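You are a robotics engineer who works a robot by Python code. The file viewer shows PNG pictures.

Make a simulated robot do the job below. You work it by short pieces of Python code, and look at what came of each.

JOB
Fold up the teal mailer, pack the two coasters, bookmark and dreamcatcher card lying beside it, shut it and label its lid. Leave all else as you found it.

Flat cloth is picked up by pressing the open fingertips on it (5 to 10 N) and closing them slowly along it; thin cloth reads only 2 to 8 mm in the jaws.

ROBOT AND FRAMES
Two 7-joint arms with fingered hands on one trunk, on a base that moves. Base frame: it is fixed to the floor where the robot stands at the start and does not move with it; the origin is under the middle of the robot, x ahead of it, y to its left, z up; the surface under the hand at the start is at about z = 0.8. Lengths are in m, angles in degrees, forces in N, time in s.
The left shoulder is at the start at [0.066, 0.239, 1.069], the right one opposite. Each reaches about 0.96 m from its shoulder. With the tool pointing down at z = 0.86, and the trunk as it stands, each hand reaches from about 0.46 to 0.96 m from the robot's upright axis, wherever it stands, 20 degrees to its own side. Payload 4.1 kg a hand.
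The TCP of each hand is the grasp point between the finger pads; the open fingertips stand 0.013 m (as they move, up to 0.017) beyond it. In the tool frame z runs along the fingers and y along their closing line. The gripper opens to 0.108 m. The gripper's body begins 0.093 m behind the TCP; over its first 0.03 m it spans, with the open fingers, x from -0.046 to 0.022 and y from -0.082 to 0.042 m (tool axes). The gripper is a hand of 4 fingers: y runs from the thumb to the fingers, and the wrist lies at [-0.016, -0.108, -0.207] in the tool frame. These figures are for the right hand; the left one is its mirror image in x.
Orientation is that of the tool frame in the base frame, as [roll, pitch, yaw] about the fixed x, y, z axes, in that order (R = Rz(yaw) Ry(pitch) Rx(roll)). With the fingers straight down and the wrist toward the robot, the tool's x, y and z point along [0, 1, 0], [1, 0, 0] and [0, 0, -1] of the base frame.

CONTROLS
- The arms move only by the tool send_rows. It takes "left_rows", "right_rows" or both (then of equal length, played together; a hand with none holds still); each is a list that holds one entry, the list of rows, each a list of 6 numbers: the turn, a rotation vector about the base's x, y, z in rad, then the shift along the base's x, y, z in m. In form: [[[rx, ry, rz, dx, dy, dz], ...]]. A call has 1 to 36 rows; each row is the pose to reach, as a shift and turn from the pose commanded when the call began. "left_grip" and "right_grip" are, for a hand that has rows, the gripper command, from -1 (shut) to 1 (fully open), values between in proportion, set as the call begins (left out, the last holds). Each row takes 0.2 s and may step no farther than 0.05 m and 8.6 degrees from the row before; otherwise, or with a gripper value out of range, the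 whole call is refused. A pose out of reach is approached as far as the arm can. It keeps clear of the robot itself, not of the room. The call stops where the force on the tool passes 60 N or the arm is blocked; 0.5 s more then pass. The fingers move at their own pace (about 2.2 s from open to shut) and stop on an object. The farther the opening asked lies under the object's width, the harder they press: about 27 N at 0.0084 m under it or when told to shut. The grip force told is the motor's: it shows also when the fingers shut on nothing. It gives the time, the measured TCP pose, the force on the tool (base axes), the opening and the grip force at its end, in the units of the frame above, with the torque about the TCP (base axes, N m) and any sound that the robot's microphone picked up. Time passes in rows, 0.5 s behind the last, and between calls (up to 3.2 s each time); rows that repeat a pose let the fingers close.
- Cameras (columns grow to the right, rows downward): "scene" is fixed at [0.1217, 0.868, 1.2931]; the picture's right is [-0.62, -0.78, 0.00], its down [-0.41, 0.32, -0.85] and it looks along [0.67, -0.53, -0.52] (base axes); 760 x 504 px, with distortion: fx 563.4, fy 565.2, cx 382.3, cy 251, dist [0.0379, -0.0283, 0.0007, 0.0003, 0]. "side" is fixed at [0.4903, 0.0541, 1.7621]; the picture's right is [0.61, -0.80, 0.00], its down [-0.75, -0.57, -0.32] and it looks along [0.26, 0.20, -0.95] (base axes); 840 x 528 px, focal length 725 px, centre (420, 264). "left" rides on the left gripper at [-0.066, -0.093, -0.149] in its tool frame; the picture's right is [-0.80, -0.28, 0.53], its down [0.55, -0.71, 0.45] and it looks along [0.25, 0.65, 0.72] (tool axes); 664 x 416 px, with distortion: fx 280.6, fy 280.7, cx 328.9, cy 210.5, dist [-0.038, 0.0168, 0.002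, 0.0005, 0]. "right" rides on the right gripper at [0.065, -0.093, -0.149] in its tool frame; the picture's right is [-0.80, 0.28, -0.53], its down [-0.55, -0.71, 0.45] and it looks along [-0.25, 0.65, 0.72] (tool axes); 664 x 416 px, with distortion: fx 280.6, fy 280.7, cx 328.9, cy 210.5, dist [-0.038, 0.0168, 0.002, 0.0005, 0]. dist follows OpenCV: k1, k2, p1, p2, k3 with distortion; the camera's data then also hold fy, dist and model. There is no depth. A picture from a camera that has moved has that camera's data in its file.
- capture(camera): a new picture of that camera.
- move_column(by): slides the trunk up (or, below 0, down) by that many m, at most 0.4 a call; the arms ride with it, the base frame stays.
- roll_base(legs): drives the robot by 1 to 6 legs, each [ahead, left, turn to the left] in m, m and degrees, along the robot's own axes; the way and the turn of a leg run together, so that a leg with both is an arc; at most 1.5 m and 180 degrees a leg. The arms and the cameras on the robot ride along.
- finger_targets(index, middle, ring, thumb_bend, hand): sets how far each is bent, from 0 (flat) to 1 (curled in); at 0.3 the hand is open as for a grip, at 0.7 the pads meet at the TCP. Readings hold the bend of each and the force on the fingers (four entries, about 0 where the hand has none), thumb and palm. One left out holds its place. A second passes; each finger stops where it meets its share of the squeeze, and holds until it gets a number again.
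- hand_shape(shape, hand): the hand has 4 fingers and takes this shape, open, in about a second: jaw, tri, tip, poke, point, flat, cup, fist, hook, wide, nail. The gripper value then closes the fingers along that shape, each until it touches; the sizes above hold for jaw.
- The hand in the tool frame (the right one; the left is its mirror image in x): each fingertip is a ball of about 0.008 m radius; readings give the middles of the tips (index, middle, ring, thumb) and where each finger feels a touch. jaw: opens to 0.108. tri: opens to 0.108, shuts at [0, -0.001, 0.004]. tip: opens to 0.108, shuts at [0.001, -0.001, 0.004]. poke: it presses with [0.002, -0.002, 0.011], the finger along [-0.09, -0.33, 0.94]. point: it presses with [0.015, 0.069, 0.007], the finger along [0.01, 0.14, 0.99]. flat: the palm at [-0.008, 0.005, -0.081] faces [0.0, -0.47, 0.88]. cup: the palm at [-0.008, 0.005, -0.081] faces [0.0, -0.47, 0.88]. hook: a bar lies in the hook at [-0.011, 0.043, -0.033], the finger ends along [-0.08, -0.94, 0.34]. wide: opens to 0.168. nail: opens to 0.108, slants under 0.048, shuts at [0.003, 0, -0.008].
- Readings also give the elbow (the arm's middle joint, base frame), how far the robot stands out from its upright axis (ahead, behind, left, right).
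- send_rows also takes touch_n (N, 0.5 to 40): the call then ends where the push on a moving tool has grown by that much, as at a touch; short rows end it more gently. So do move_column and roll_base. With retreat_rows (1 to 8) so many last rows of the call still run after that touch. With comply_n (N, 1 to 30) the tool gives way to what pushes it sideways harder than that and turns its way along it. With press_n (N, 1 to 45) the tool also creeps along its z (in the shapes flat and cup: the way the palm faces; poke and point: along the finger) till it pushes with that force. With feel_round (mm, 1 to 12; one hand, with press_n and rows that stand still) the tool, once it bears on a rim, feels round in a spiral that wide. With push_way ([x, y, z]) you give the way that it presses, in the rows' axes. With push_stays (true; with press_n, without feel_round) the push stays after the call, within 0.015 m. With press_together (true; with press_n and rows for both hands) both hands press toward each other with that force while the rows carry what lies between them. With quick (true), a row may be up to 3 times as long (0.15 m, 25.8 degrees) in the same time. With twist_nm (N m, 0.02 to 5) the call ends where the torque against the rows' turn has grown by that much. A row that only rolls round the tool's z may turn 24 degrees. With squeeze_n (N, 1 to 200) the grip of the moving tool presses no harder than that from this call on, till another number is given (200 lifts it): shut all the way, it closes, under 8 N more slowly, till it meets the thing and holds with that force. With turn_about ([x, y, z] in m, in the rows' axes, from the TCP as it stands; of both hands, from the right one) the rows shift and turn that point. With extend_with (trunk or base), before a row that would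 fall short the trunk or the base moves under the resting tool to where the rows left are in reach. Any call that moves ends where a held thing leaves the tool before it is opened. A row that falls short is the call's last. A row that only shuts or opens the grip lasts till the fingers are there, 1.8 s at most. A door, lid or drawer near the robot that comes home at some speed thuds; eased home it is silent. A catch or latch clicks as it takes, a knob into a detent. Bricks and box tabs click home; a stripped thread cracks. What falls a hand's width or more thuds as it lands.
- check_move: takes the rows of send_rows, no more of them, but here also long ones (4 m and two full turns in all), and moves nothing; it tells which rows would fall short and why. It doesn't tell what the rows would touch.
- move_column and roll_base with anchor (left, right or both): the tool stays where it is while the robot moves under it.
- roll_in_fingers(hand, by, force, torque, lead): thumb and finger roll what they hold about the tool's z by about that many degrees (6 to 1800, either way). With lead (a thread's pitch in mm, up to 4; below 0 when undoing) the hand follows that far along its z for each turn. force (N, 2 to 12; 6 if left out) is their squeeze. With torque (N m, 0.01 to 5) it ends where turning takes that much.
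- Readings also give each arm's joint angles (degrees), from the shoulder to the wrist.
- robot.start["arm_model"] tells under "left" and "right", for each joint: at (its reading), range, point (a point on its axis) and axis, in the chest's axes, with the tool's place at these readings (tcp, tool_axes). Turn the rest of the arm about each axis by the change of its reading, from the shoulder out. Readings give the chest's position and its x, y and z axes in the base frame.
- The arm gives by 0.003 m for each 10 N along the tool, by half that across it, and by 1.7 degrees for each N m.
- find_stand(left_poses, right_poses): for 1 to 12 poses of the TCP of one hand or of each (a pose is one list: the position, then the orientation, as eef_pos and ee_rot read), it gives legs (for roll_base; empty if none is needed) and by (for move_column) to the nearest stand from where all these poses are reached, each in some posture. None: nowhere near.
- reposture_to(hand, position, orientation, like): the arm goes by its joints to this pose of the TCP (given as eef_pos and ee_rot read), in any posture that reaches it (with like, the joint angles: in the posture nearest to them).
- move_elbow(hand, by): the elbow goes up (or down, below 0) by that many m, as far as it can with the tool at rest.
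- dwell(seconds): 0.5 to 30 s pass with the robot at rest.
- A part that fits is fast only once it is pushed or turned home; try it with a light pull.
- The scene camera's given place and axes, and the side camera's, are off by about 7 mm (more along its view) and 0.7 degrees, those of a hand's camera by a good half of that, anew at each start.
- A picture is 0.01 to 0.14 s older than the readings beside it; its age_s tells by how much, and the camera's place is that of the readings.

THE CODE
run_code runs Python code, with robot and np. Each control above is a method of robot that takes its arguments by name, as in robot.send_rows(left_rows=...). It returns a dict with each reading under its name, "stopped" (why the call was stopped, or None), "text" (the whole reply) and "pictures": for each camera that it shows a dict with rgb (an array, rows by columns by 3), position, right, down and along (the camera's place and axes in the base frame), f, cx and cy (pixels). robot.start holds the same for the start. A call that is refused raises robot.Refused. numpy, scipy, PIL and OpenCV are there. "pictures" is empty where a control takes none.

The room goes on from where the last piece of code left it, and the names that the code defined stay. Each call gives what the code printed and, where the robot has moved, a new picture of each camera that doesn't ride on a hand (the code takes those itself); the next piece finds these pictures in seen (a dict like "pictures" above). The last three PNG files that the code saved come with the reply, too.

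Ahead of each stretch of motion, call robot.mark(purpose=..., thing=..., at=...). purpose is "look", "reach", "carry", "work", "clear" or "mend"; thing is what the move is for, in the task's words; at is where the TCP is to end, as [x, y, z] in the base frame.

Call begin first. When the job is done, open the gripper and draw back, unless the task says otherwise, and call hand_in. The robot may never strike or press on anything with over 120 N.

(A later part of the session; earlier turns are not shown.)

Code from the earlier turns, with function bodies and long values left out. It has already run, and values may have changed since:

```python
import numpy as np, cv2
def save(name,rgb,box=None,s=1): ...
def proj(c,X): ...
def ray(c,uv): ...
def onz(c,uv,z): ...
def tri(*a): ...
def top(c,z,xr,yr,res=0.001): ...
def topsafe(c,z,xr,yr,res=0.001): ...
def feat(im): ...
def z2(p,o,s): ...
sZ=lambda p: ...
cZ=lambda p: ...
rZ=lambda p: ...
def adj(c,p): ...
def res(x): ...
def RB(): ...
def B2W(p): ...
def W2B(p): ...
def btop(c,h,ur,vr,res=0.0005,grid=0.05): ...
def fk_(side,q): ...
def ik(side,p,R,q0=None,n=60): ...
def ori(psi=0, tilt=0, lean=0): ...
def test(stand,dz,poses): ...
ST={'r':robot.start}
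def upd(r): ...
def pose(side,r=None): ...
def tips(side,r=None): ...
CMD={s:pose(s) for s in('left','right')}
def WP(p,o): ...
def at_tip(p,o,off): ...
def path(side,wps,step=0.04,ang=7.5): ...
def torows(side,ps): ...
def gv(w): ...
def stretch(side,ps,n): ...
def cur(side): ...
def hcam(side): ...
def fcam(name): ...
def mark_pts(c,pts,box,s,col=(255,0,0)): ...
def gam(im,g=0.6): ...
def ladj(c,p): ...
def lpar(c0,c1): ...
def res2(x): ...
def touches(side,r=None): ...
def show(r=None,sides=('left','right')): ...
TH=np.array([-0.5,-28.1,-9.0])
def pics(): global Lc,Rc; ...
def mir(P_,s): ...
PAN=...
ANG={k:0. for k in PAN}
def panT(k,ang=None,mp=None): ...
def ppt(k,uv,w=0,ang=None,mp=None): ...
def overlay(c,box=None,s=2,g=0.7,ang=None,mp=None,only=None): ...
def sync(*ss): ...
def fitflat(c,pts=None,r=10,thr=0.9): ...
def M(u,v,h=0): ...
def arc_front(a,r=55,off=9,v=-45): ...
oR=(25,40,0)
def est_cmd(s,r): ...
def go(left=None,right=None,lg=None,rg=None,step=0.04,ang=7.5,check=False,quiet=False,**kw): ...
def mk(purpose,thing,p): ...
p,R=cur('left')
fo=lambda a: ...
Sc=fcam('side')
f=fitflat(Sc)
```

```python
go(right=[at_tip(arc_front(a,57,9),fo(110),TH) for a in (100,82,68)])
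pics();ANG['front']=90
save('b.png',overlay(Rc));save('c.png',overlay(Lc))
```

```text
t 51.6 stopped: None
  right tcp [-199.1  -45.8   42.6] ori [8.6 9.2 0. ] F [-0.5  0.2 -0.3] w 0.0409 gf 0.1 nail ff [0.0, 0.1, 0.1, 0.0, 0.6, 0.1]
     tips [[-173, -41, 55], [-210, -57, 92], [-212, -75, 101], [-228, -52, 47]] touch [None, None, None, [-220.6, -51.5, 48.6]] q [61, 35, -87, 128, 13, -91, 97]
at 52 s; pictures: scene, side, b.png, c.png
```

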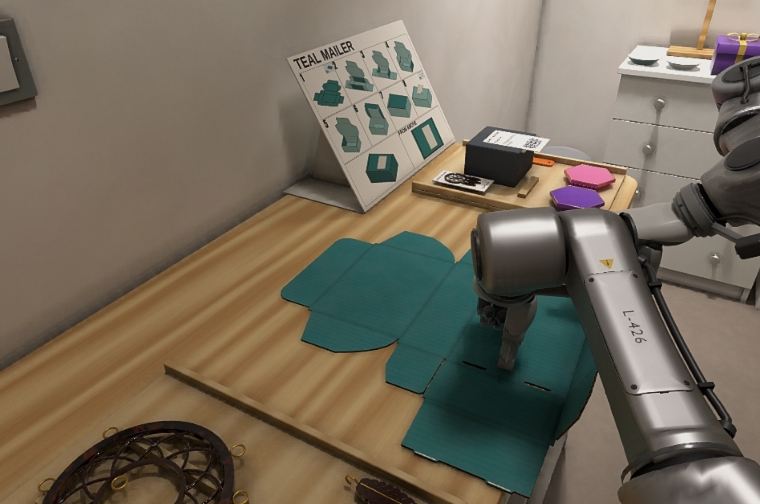

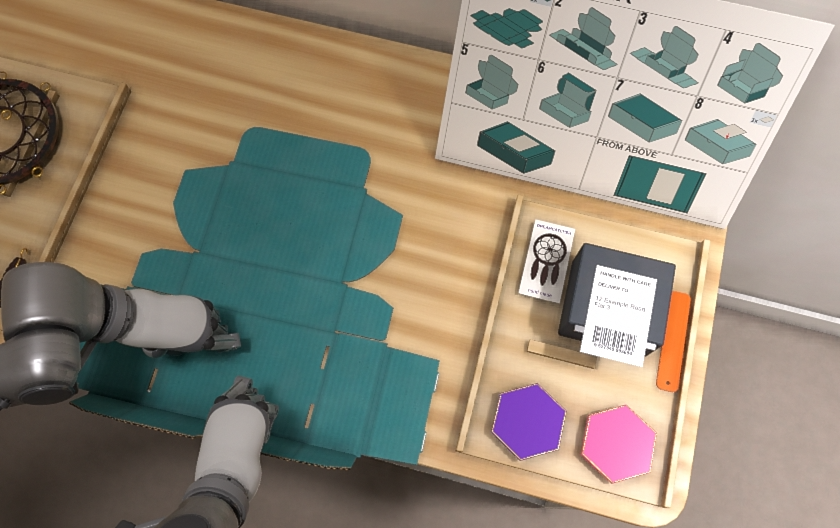

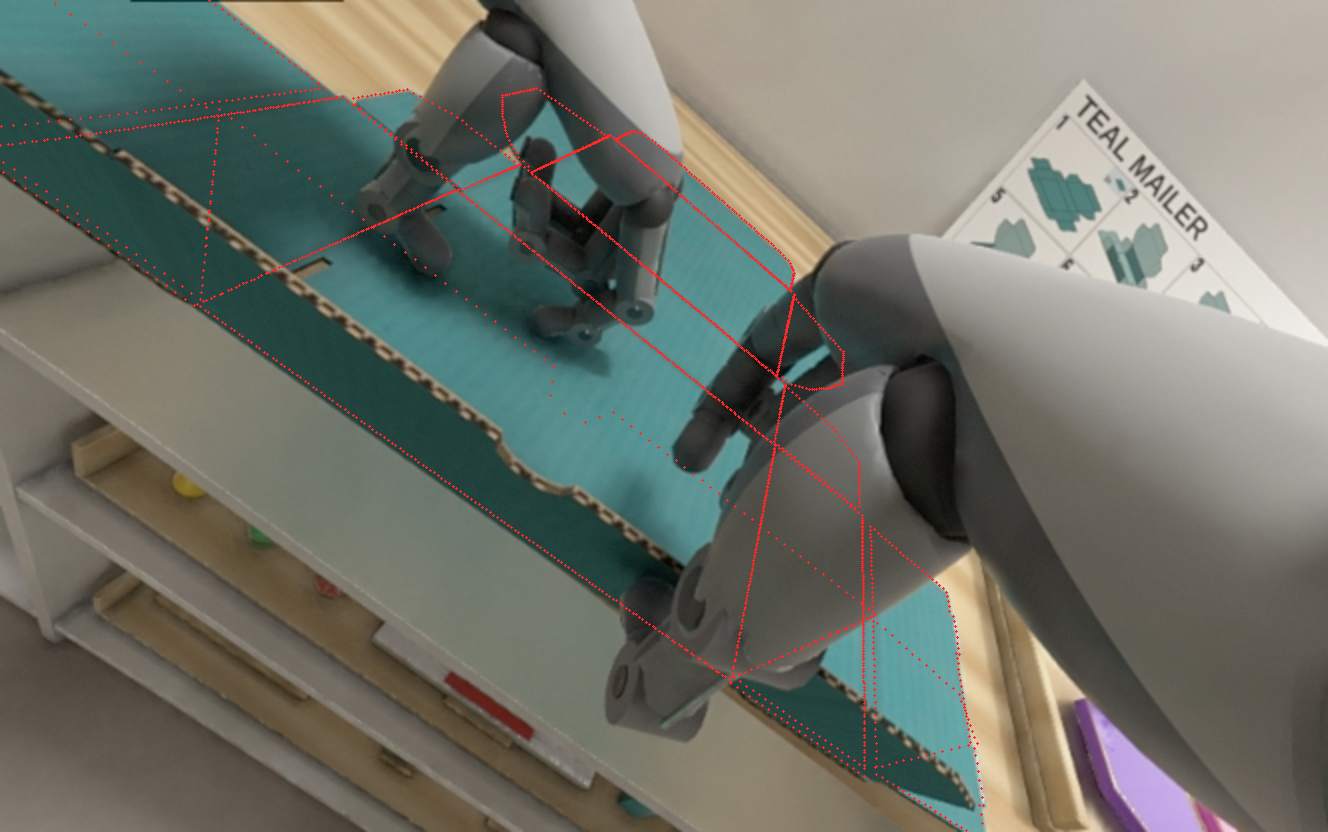

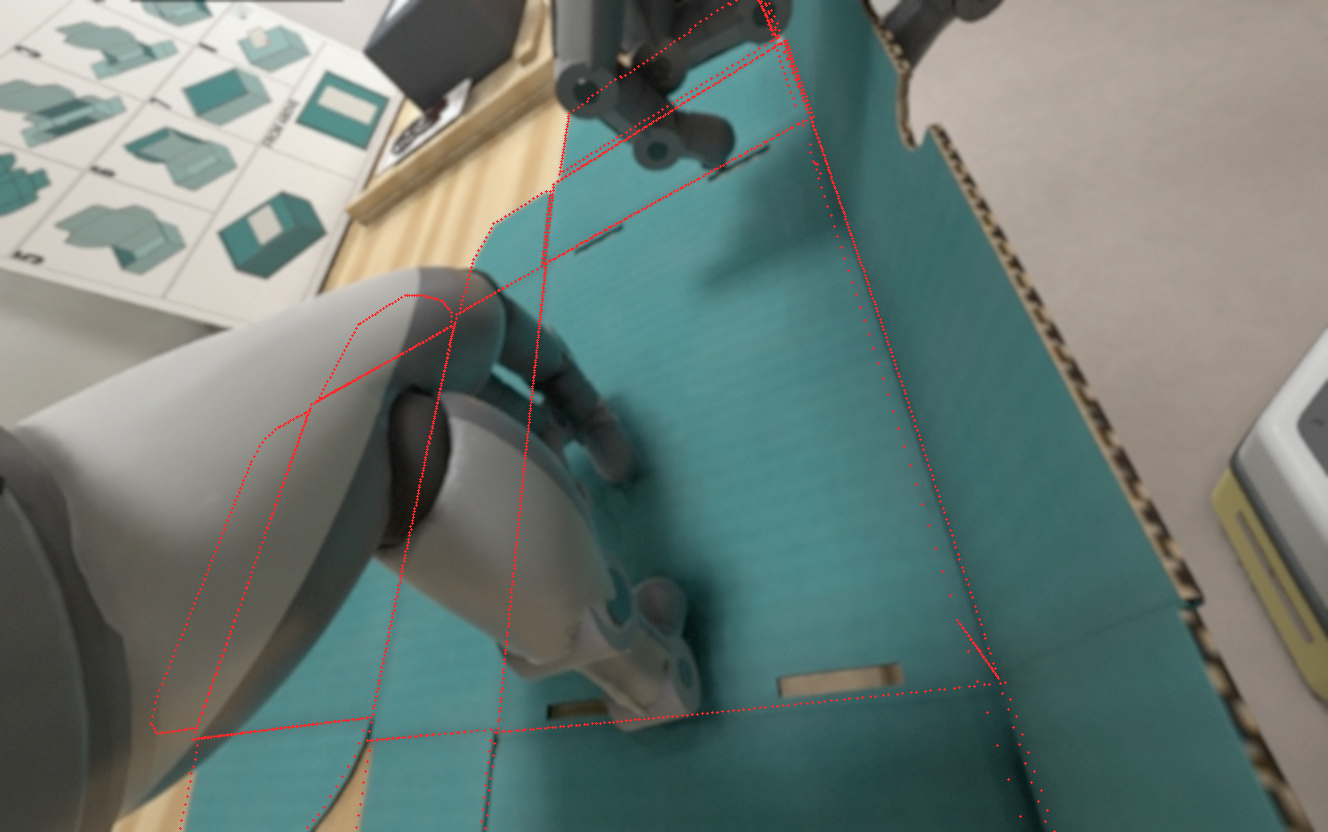

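```python
CMD['left']=est_cmd('left',ST['r'])
p,R=cur('left')
mk('reach','teal mailer (hold the base)',M(38,35,0))
go(left=[(p+[0,0,14],R),(M(38,35,8),(-88,2.5,0)),(M(38,35,0),(-88,2.5,0))],quiet=True)
p,R=cur('left')
go(left=[(p+[0,0,-4],R)]*3,press_n=18,push_stays=True)
fo2=lambda a:(5,10+max(0,a-120)*0.15,0)
mk('work','teal mailer (crease the front wall)',at_tip(arc_front(160,52,10,-45),fo2(160),TH)[0])
go(right=[at_tip(arc_front(a,57 if a<130 else 54,10,-45),fo2(a),TH) for a in (85,100,115,130,142,152,160)])
pics();Sc=fcam('side');f=fitflat(Sc);print(f);MP=f[0];ANG['front']=160
save('b.png',overlay(Rc));save('c.png',overlay(Lc))
```

```text
t 54.1 stopped: None
  left tcp [-90.6  40.8  -1.4] ori [-88.    1.5  -0.1] F [-1.7  2.7 18.6] w 0.0379 gf 4.3 nail ff [4.2, 0.0, 0.1, 0.0, 11.2, 0.1]
     tips [[-91, 18, 9], [-81, 46, 52], [-64, 51, 61], [-91, 67, 10]] touch [[-95.4, 20.7, -0.1], None, None, [-96.8, 61.8, 0.3]] q [48, 38, -44, 94, 83, -69, -37]
t 56.2 stopped: None
  right tcp [-126.1  -42.4   35.6] ori [ 5.2 15.5 -0. ] F [-16.7  -7.5  19.6] w 0.0435 gf 0.1 nail ff [0.0, 0.0, 0.1, 0.0, 26.5, 0.1]
     tips [[-101, -39, 51], [-143, -54, 84], [-147, -71, 92], [-159, -47, 36]] touch [None, None, None, [-153.1, -44.2, 28.3]] q [62, 33, -86, 115, 8, -84, 98]
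(array([-119.96219831,    0.38915425,    3.31970015]), 7, np.float64(3.1967045477932317))
at 56 s; pictures: scene, side, b.png, c.png
```

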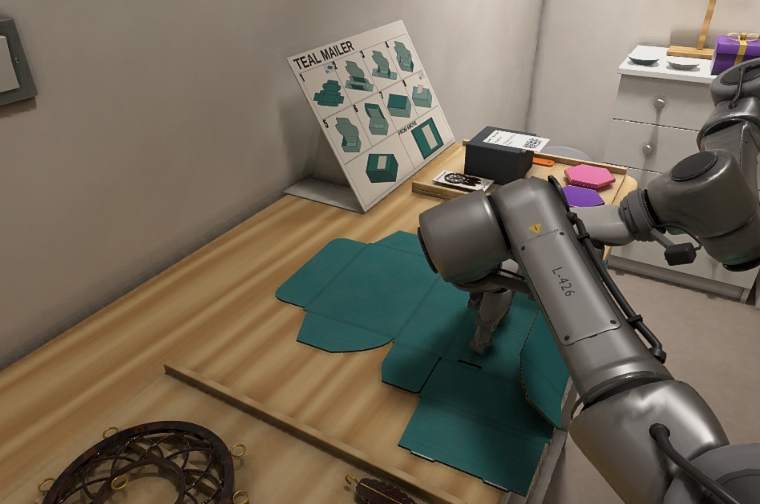

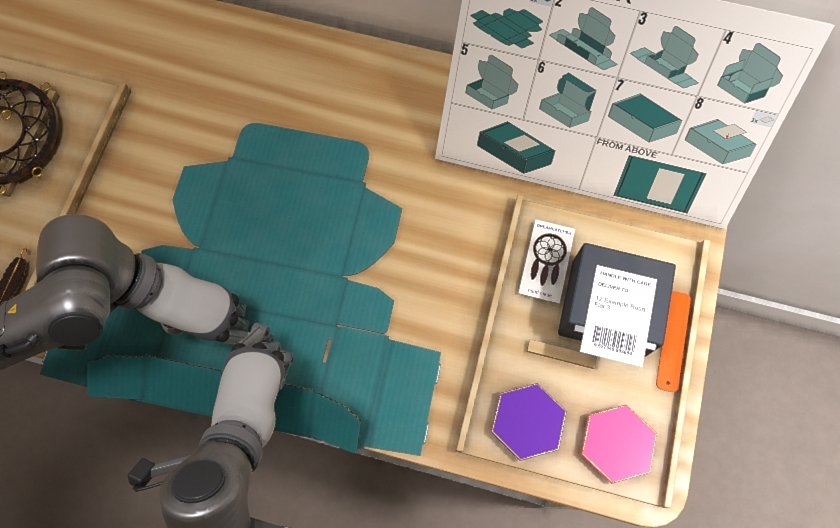

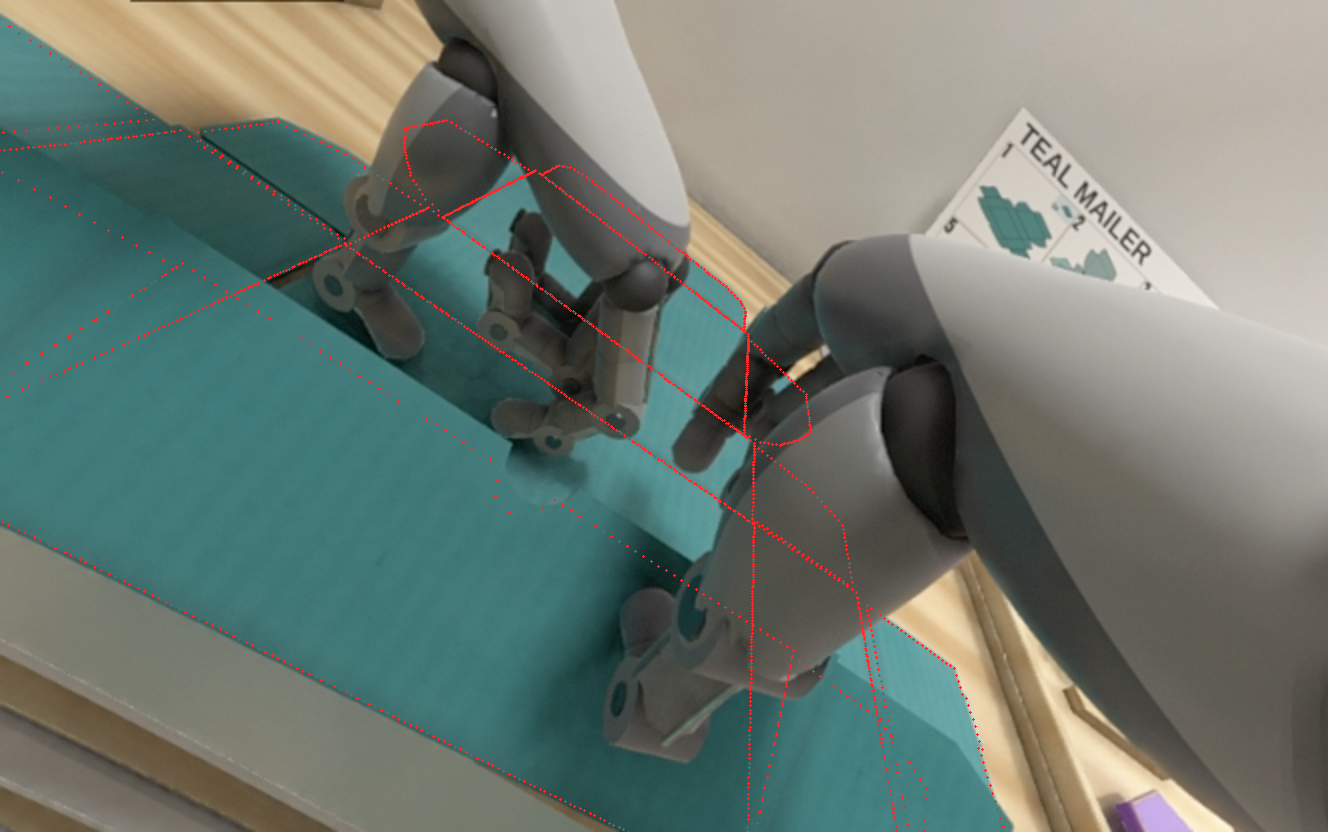

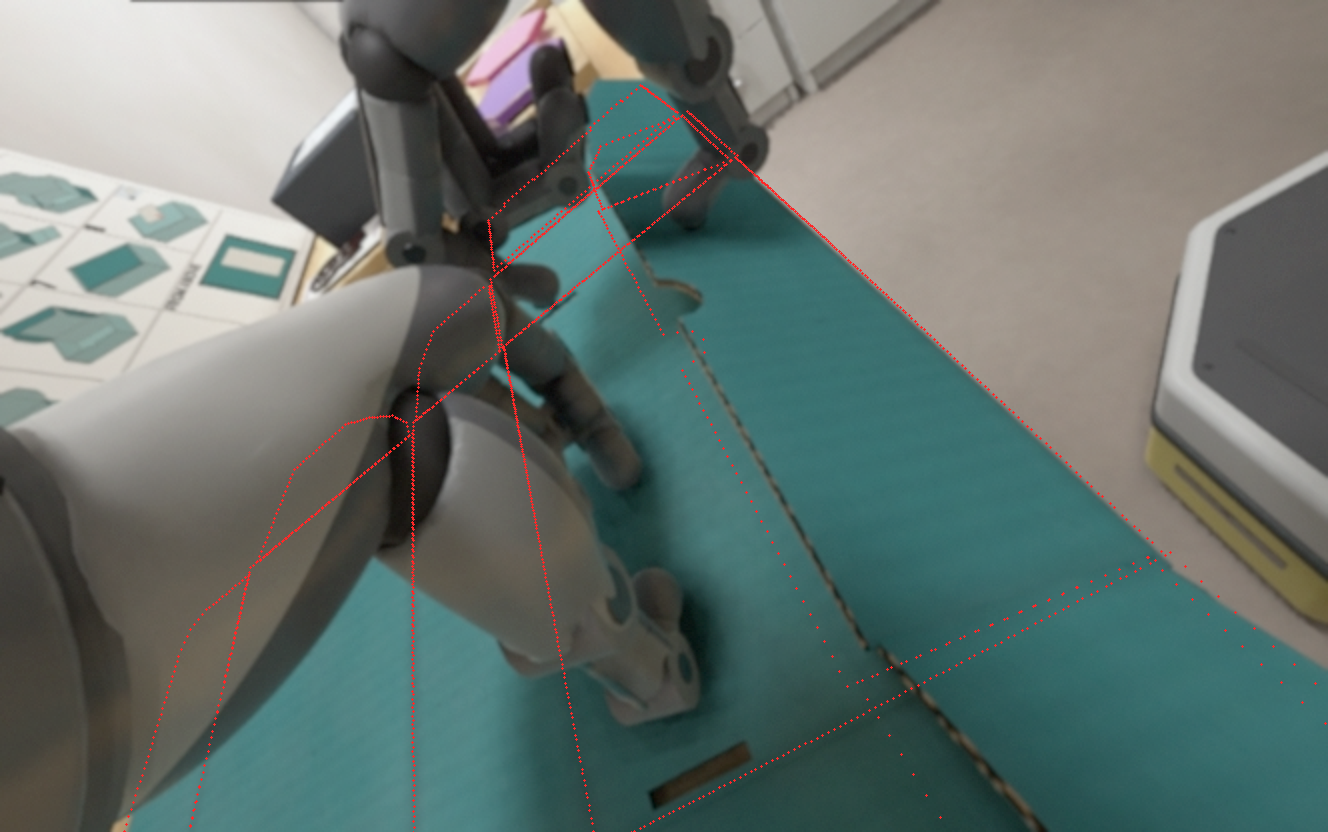

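```python
def edgefit(c,k,seg,angs,ang=None):
    pass
print([l for l in ST['r']['text'].split('\n') if not l.startswith(('left_','right_'))])
Lold,Rold=Lc,Rc
def pix_to_angle(c,uv,k,pt,key=None,rng=(0,180)):
    key=key or k;best=None
    for a in np.arange(*rng,0.5):
        an=dict(ANG);an[key]=a
        e=np.linalg.norm(proj(c,B2W(ppt(k,pt,0,an)/1000))[0]-np.array(uv))
        if best is None or e<best[1]:best=(a,e)
    return best
print(pix_to_angle(Lc,(868/2,648/2),'front',(-143,110)))
mk('clear','teal mailer (front wall)',at_tip(arc_front(60,57,9,-45),fo2(60),TH)[0])
go(right=[at_tip(arc_front(a,57,10,-45),fo2(a),TH) for a in (130,110,85,60)])
pics();Sc=fcam('side');f=fitflat(Sc);print(f);MP=f[0];ANG['front']=75
save('b.png',overlay(Rc));save('c.png',overlay(Lc))
```

```text
['time: 56.2', "right joints allow a turn about the tool's z of: [70.0, -220.0]", 'trunk travel left (down, up): [-0.672, 0.268]', 'robot x, y, heading: [-0.0632, 0.0867, 20.7]', 'stands out: [0.701, 0.289, 0.495, 0.426]', 'chest position: [-0.0659, 0.0849, 1.1637]', 'chest axes: [[0.9333, 0.359, 0.0011], [-0.359, 0.9333, 0.0003], [-0.0009, -0.0007, 1.0]]']
(np.float64(143.5), np.float64(1.8816186546055174))
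t 57.5 stopped: None
  right tcp [-197.1  -48.2   36.2] ori [ 5.1  9.8 -0.2] F [-0.5  0.4 -0.5] w 0.0389 gf 0.1 nail ff [0.0, 0.1, 0.0, 0.0, 0.0, 0.1]
     tips [[-171, -45, 49], [-209, -59, 86], [-213, -77, 94], [-224, -52, 41]] touch None q [60, 34, -87, 126, 12, -94, 100]
(array([-1.18681752e+02, -3.14351229e-02,  3.81864597e+00]), 15, np.float64(1.5359966367891786))
at 58 s; pictures: scene, side, b.png, c.png
```

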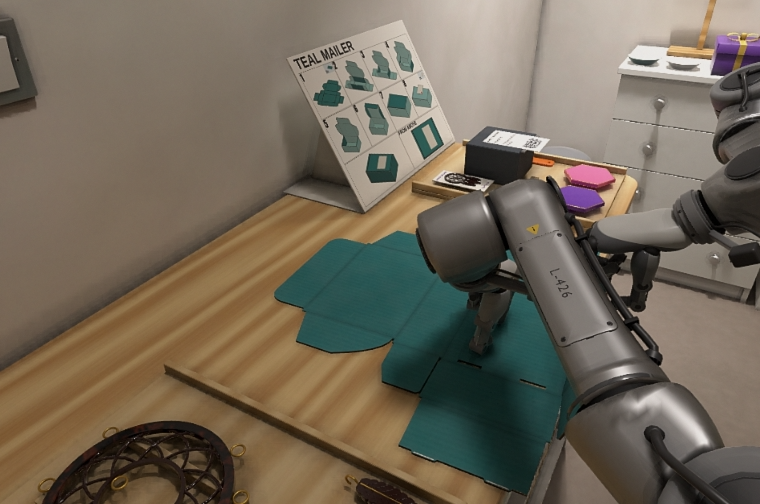

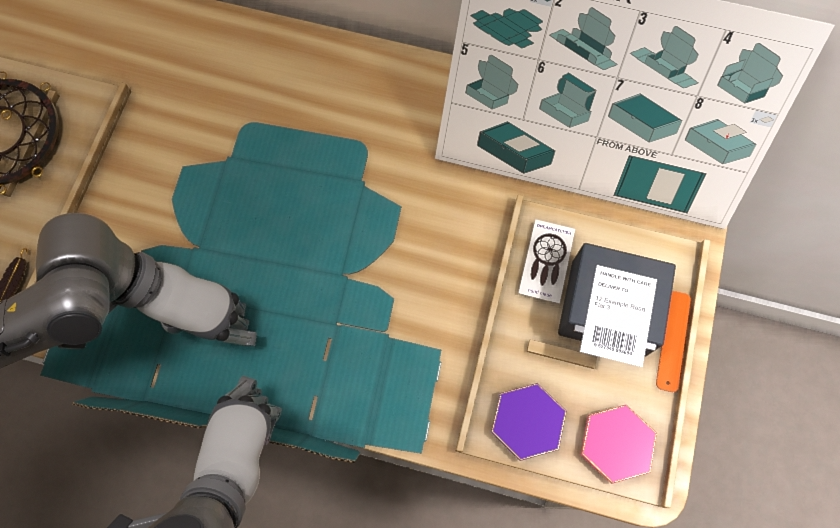

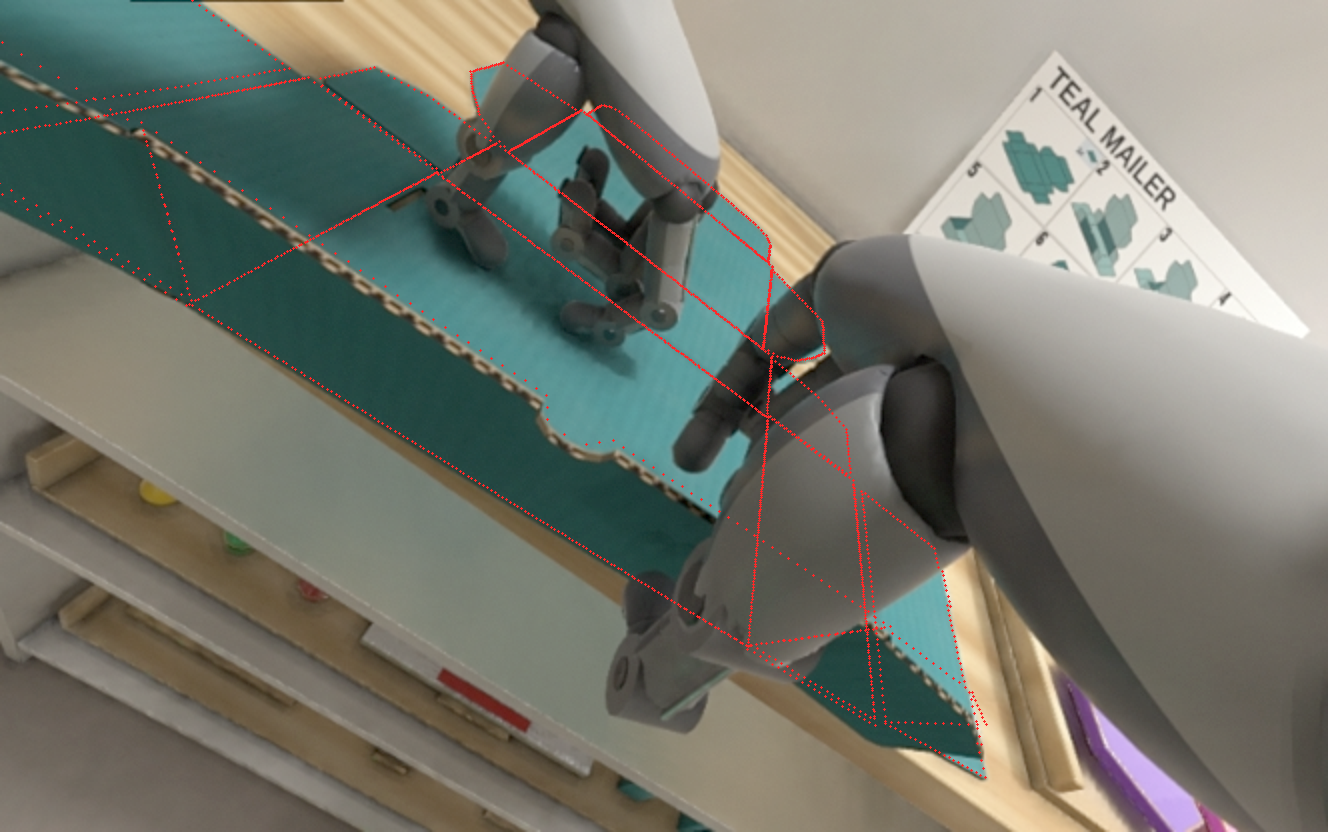

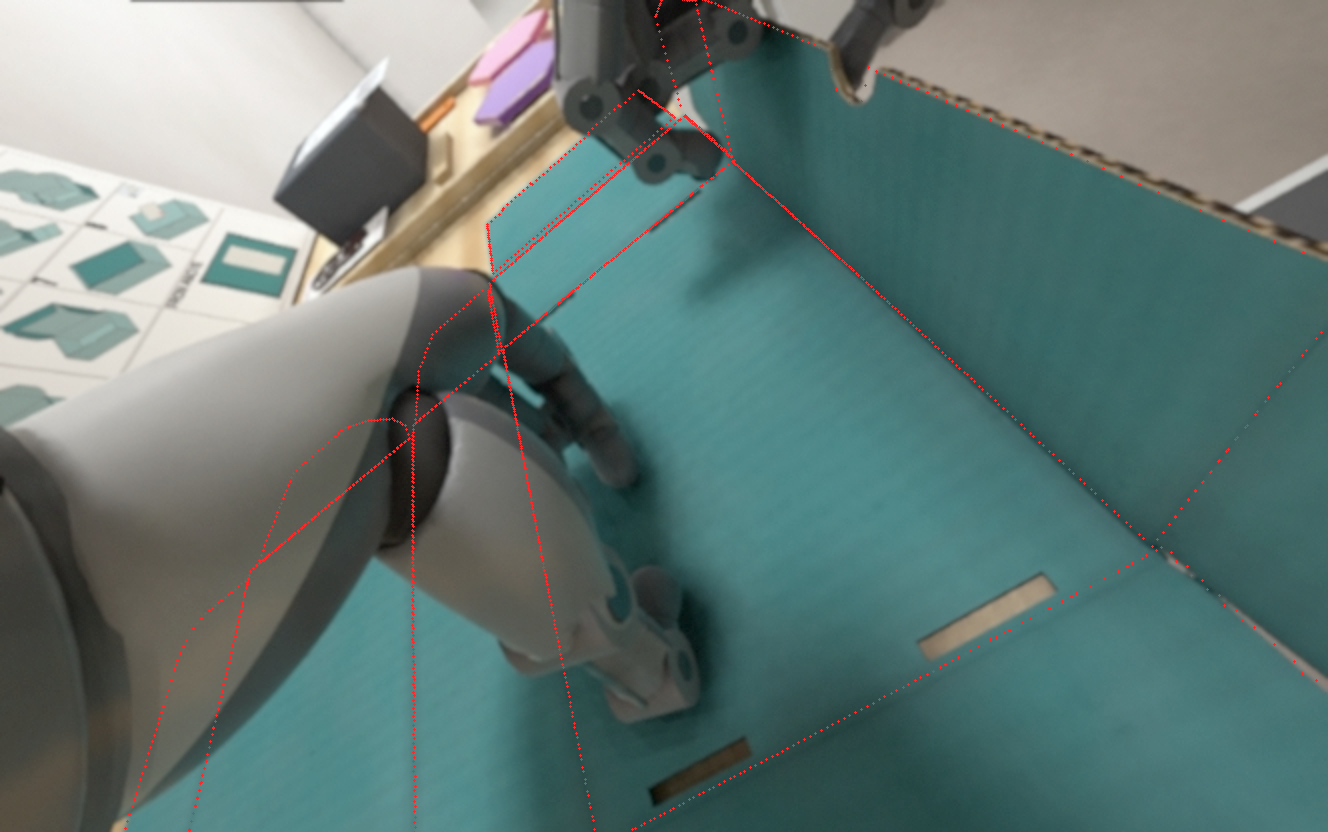

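```python
ANG['front']=73.5
def on_toolx(c,uv,side,x):
    p,R=pose(side);d=R.T@ray(c,uv);o=R.T@(c['position']-p)
    return ((o+d*(x/1000-o[0])/d[0])*1000).round(1)
for n,uv,x in [('iMCP',(680,200),-16),('iPIP',(660,317),-14),('iDIP',(610,335),-11),('itip',(578,318),-1),('tIP',(443,207),-10),('tMCP',(475,145),-12),('tCMC',(555,35),-3),('mDIP',(567,242),2),('mPIP',(622,293),2)]:
    print(n,on_toolx(Rc,np.array(uv)/2,'left',x))
for n,uv,x in [('iPIP',(585,103),14),('iDIP',(653,163),11),('tIP',(915,10),10)]:
    print(n,on_toolx(Lc,np.array(uv)/2,'right',x))
def cap(a,b,r1,r2=None):
    a=np.array(a,float);b=np.array(b,float);r2=r2 or r1;n=max(2,int(np.linalg.norm(b-a)/7)+1)
    return [(*(a+(b-a)*t),r1+(r2-r1)*t) for t in np.linspace(0,1,n)]
BODY=cap((-16,-108,-207),(-16,-84,-175),50,46)+cap((-14,-66,-152),(-13,-55,-137),35,30)+cap((-5,-45,-125),(8,15,-82),26,15)+cap((-22,-45,-125),(-34,12,-82),26,15)+cap((-13,-45,-125),(-13,17,-84),27,15)+[(68,-100,-158,21)]+cap((68,-100,-158),(15,-70,-155),7)
def draw_sph(im,c,side,sph,s,box=(0,0),pr=None):
    p,R=pr or pose(side);sph=np.array(sph,float).copy()
    if side=='left':sph[:,0]*=-1
    X=p+sph[:,:3]@R.T/1000
    for x,uv,r in zip(X,proj(c,X),sph[:,3]):
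        z=(x-c['position'])@c['along']
        if z>0.03:cv2.circle(im,(int((uv[0]-box[0])*s),int((uv[1]-box[1])*s)),int(r/1000/z*c['f']*s),(255,255,0),1)
    return im
Sc=fcam('side');Cc=fcam('scene')
im=overlay(Sc,(0,200,420,528),3,only=[]);draw_sph(im,Sc,'left',BODY,3,(0,200));draw_sph(im,Sc,'right',BODY,3,(0,200));save('a.png',im)
im=overlay(Cc,(380,120,760,420),3,only=[]);draw_sph(im,Cc,'left',BODY,3,(380,120));draw_sph(im,Cc,'right',BODY,3,(380,120));save('b.png',im)
```

```text
iMCP [-16.   33.8 -87.2]
iPIP [-14.   55.  -41.6]
iDIP [-11.   42.6 -17.4]
itip [-1.  26.3 -8.1]
tIP [-10.  -45.8 -20.7]
tMCP [-12.  -42.3 -53.7]
tCMC [  -3.   -34.4 -101.7]
mDIP [  2.    4.2 -35.5]
mPIP [  2.   36.4 -31.1]
iPIP [ 14.   55.9 -45.3]
iDIP [ 11.   45.3 -19.2]
tIP [ 10.  -46.1 -17.1]
at 58 s; pictures: a.png, b.png
```

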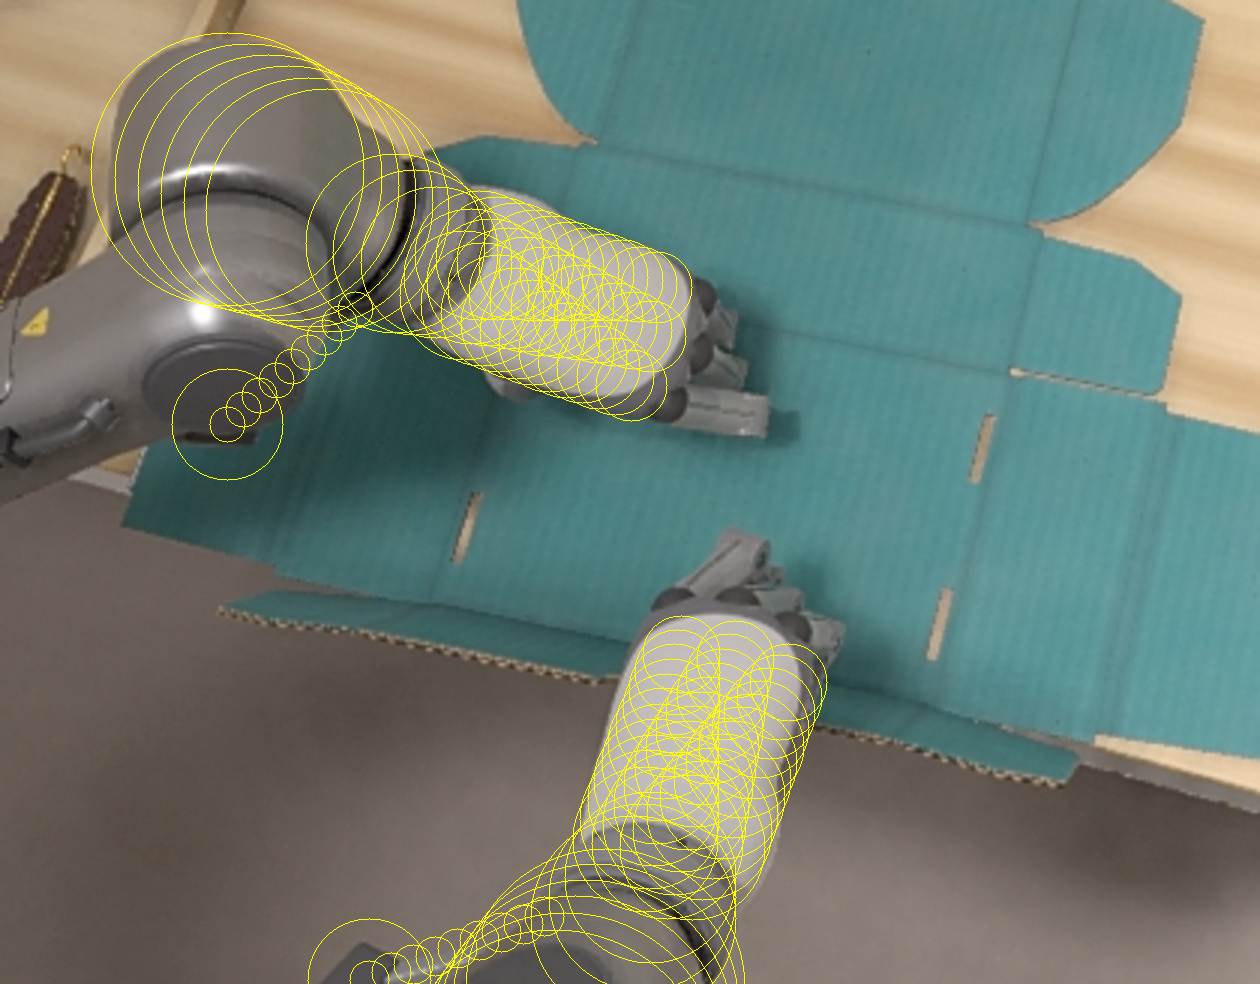

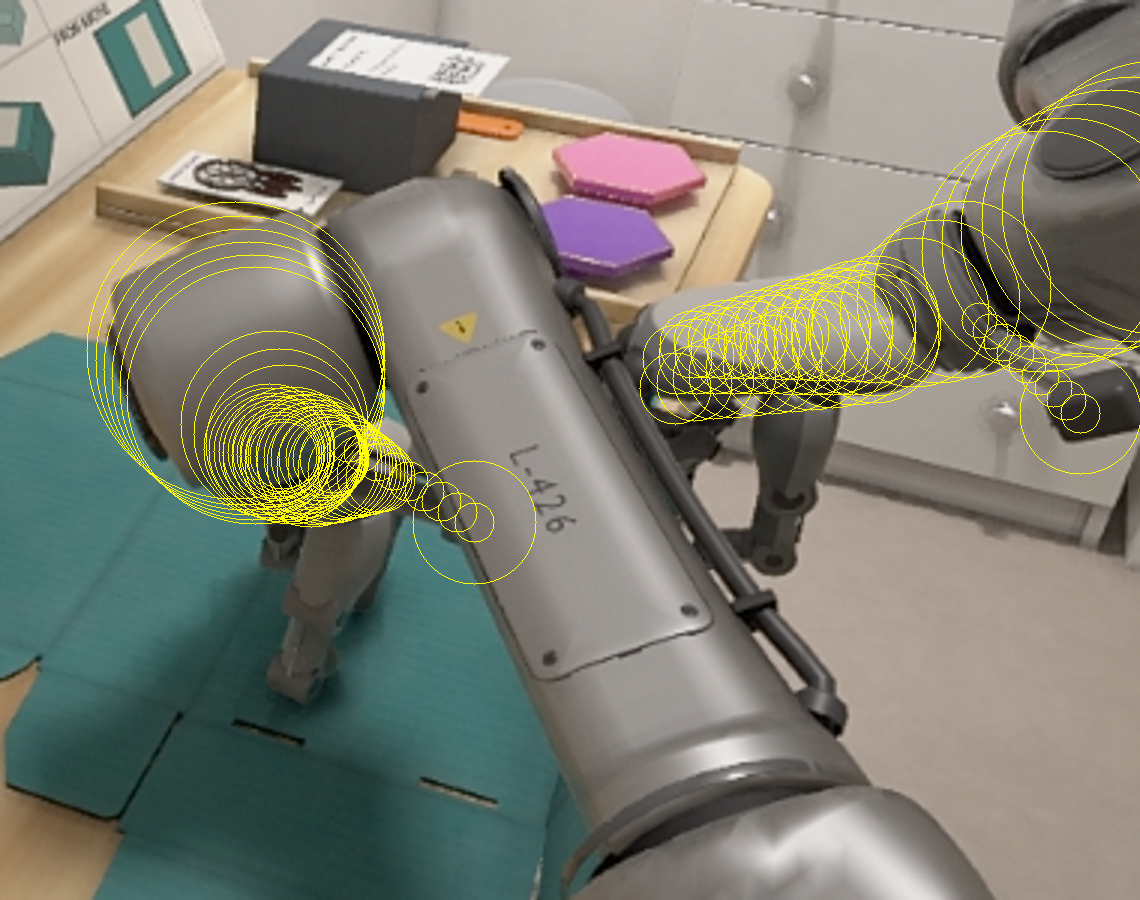

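```python
from matplotlib.path import Path as MPath
```

```text
Traceback (most recent call last):
  File "code35", line 2, in <module>
    from matplotlib.path import Path as MPath
ModuleNotFoundError: No module named 'matplotlib'
at 58 s; pictures: none, as the robot has not moved
```

```python
def chain(b,t,L,sg,kd):
    b=np.array(b,float);t=np.array(t,float);d=t-b;D=np.linalg.norm(d);best=None
    for a in np.radians(np.arange(0,125,1.)):
        th=np.array([0,a*kd[0],a*(kd[0]+kd[1])]);v=np.cumsum(np.array(L)*np.exp(1j*th))
        e=abs(abs(v[-1])-D)
        if best is None or e<best[0]:best=(e,v)
    v=best[1]/best[1][-1]
    n=np.array([0,d[2],-d[1]]);n=n/np.linalg.norm(n)*D*sg
    return [b]+[b+d*z.real-n*z.imag for z in v]
def hand_model(tp,shape='jaw'):
    tp=np.array(tp,float);sp=[];nm=[]
    for i,(b,L) in enumerate([((15,30,-86),(48,26,20)),((-9,31,-86),(53,29,21)),((-34,28,-85),(49,27,20))]):
        j=chain(b,tp[i],L,1,(1,0.7))
        s=cap(j[0],j[1],11,10)+cap(j[1],j[2],10,9)+cap(j[2],j[3],9,7.5)
        sp+=s;nm+=[['index','middle','ring'][i]+('tip' if k>=len(s)-3 else '') for k in range(len(s))]
    j=chain((-2,-36,-103),tp[3],(49,35,22),-1,(0.08,1) if shape=='nail' else (0.7,0.7))
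    s=cap(j[0],j[1],18,13)+cap(j[1],j[2],12,11)+cap(j[2],j[3],10,8)
    sp+=s;nm+=['thumb'+('tip' if k>=len(s)-3 else '') for k in range(len(s))]
    return np.array(sp+BODY,float),nm+['cam' if b[0]>30 else ('wrist' if b[2]<-145 else 'palm') for b in BODY]
def cur_model(side):
    tp=np.array(ST['r'][side+'_fingertips'])*1000
    if side=='left':tp[:,0]*=-1
    return hand_model(tp,ST['r'][side+'_shape'])
def jaw_tips(w):
    f=w/108;return [[9,8+53*f,4],[-10,8+54*f,4],[-28,8+54*f,0],[1-8*f,-9-52*f,2.5]]
NAIL=lambda w:[[1,7.5+w/2,-8],[-9.6,-4.3,-51],[-27,-8,-60],[-0.5,-8-w/2,-9]]
def chest(r=None):
    r=r or ST['r'];return np.array(r['chest position']),np.array(r['chest axes']).T
OFFS={'left':1,'right':1}
def arm_sph(side,q,ch=None):
    cp,cR=ch or chest();_,_,pts=fk_(side,q)
    el=pts[3][0];w=pts[5][0];a6=pts[5][1]*OFFS[side];sh=pts[1][0];j5=pts[4][0]
    a5=(w-j5)/np.linalg.norm(w-j5)
    f=lambda p:W2B(cp+cR@p)*1000
    return np.array(cap(f(w+a6*.075),f(j5+a5*.075+a6*.045),38,42)+cap(f(j5+a5*.06),f(el),48,62)+cap(f(el),f(sh),58,55)+cap(f(w-a6*.02),f(w+a6*.06),48,42))
def sph_world(side,pr,model):
    p,R=pr;s=model[0].copy()
    if side=='left':s[:,0]*=-1
    s[:,:3]=p+s[:,:3]@R.T;return s
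def poly_dist(X,poly):
    poly=np.array(poly,float);a=poly;b=np.roll(poly,-1,0);d=b-a
    t=np.clip(((X[:,None,:2]-a)*d).sum(-1)/(d*d).sum(-1),0,1)
    e=np.linalg.norm(X[:,None,:2]-(a+t[...,None]*d),axis=-1).min(1)
    ins=np.array([cv2.pointPolygonTest(poly.astype(np.float32),(float(x),float(y)),False)>=0 for x,y in X[:,:2]])
    return np.hypot(np.where(ins,0,e),X[:,2]+1.5)-1.5
BOXES={'table':([-183,-590,-40],[412,1200,-3]),'rimR':([-156,-308,0],[206,-298,20]),'rimRR':([-156,-570,0],[206,-560,20]),'trayR':([-156,-570,-3],[206,-298,5]),'rimL':([-156,298,0],[232,308,20]),'trayL':([-156,308,-3],[232,700,25]),'disp':([28,-512,0],[142,-392,82]),'wall':([425,-900,0],[500,1200,900]),'board':([236,-585,0],[420,-165,50]),'board2':([275,-585,0],[420,-165,330])}
def clearance(s,names,ang=None,mp=None,T0=None,skip=(),boxes=True,lim=15):
    out={}
    for k in PAN:
        R,t=panT(k,ang,mp)
        if T0 is not None:R,t=T0[0]@R,T0[0]@t+T0[1]
        d=poly_dist((s[:,:3]-t)@R,PAN[k][2])-s[:,3]
        for i in np.where(d<lim)[0]:
            key=(names[i],k)
            if key not in skip and (names[i],'*') not in skip:out[key]=min(out.get(key,99),d[i])
    if boxes:
      for k,(lo,hi) in BOXES.items():
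        d=np.linalg.norm(np.maximum(0,np.maximum(np.array(lo)-s[:,:3],s[:,:3]-np.array(hi))),axis=1)-s[:,3]
        for i in np.where(d<lim)[0]:
            key=(names[i],k)
            if key not in skip and (names[i],'*') not in skip:out[key]=min(out.get(key,99),d[i])
    return {f'{a}/{b}':round(float(v)) for (a,b),v in out.items()}
def full(side,w,model,q0=None,ch=None):
    R=ori(*w[1]) if len(np.shape(w[1]))==1 else w[1];p=np.asarray(w[0],float)
    cp,cR=ch or chest()
    q,e=ik(side,cR.T@(B2W(p/1000)-cp),cR.T@RB()@R,ST['r'][side+'_joint angles'] if q0 is None else q0)
    a=arm_sph(side,q,ch)
    return np.vstack([sph_world(side,(p,R),model),a]),model[1]+['arm']*len(a),q,e
def mutual(a,b):
    d=np.linalg.norm(a[0][:,None,:3]-b[0][None,:,:3],axis=-1)-a[0][:,None,3]-b[0][None,:,3]
    i,j=np.unravel_index(d.argmin(),d.shape);return a[1][i],b[1][j],round(float(d.min()))
def draw_w(im,c,sp,s,box=(0,0),step=2):
    X=B2W(sp[::step,:3]/1000)
    for x,uv,r in zip(X,proj(c,X),sp[::step,3]):
        z=(x-c['position'])@c['along']
        if z>0.05:cv2.circle(im,(int((uv[0]-box[0])*s),int((uv[1]-box[1])*s)),int(r/1000/z*c['f']*s),(255,255,0),1)
    return im
sync('right')
for c,nm in((Sc,'a.png'),(Cc,'b.png')):
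    im=overlay(c,None,1.7,only=[])
    for sd in('left','right'):draw_w(im,c,full(sd,cur(sd),cur_model(sd))[0],1.7,step=3)
    save(nm,im)
im=overlay(Rc,None,2,only=[]);draw_w(im,Rc,sph_world('left',(W2B(pose('left')[0])*1000,RB().T@pose('left')[1]),cur_model('left')),2);save('c.png',im)
```

```text
at 58 s; pictures: a.png, b.png, c.png
```

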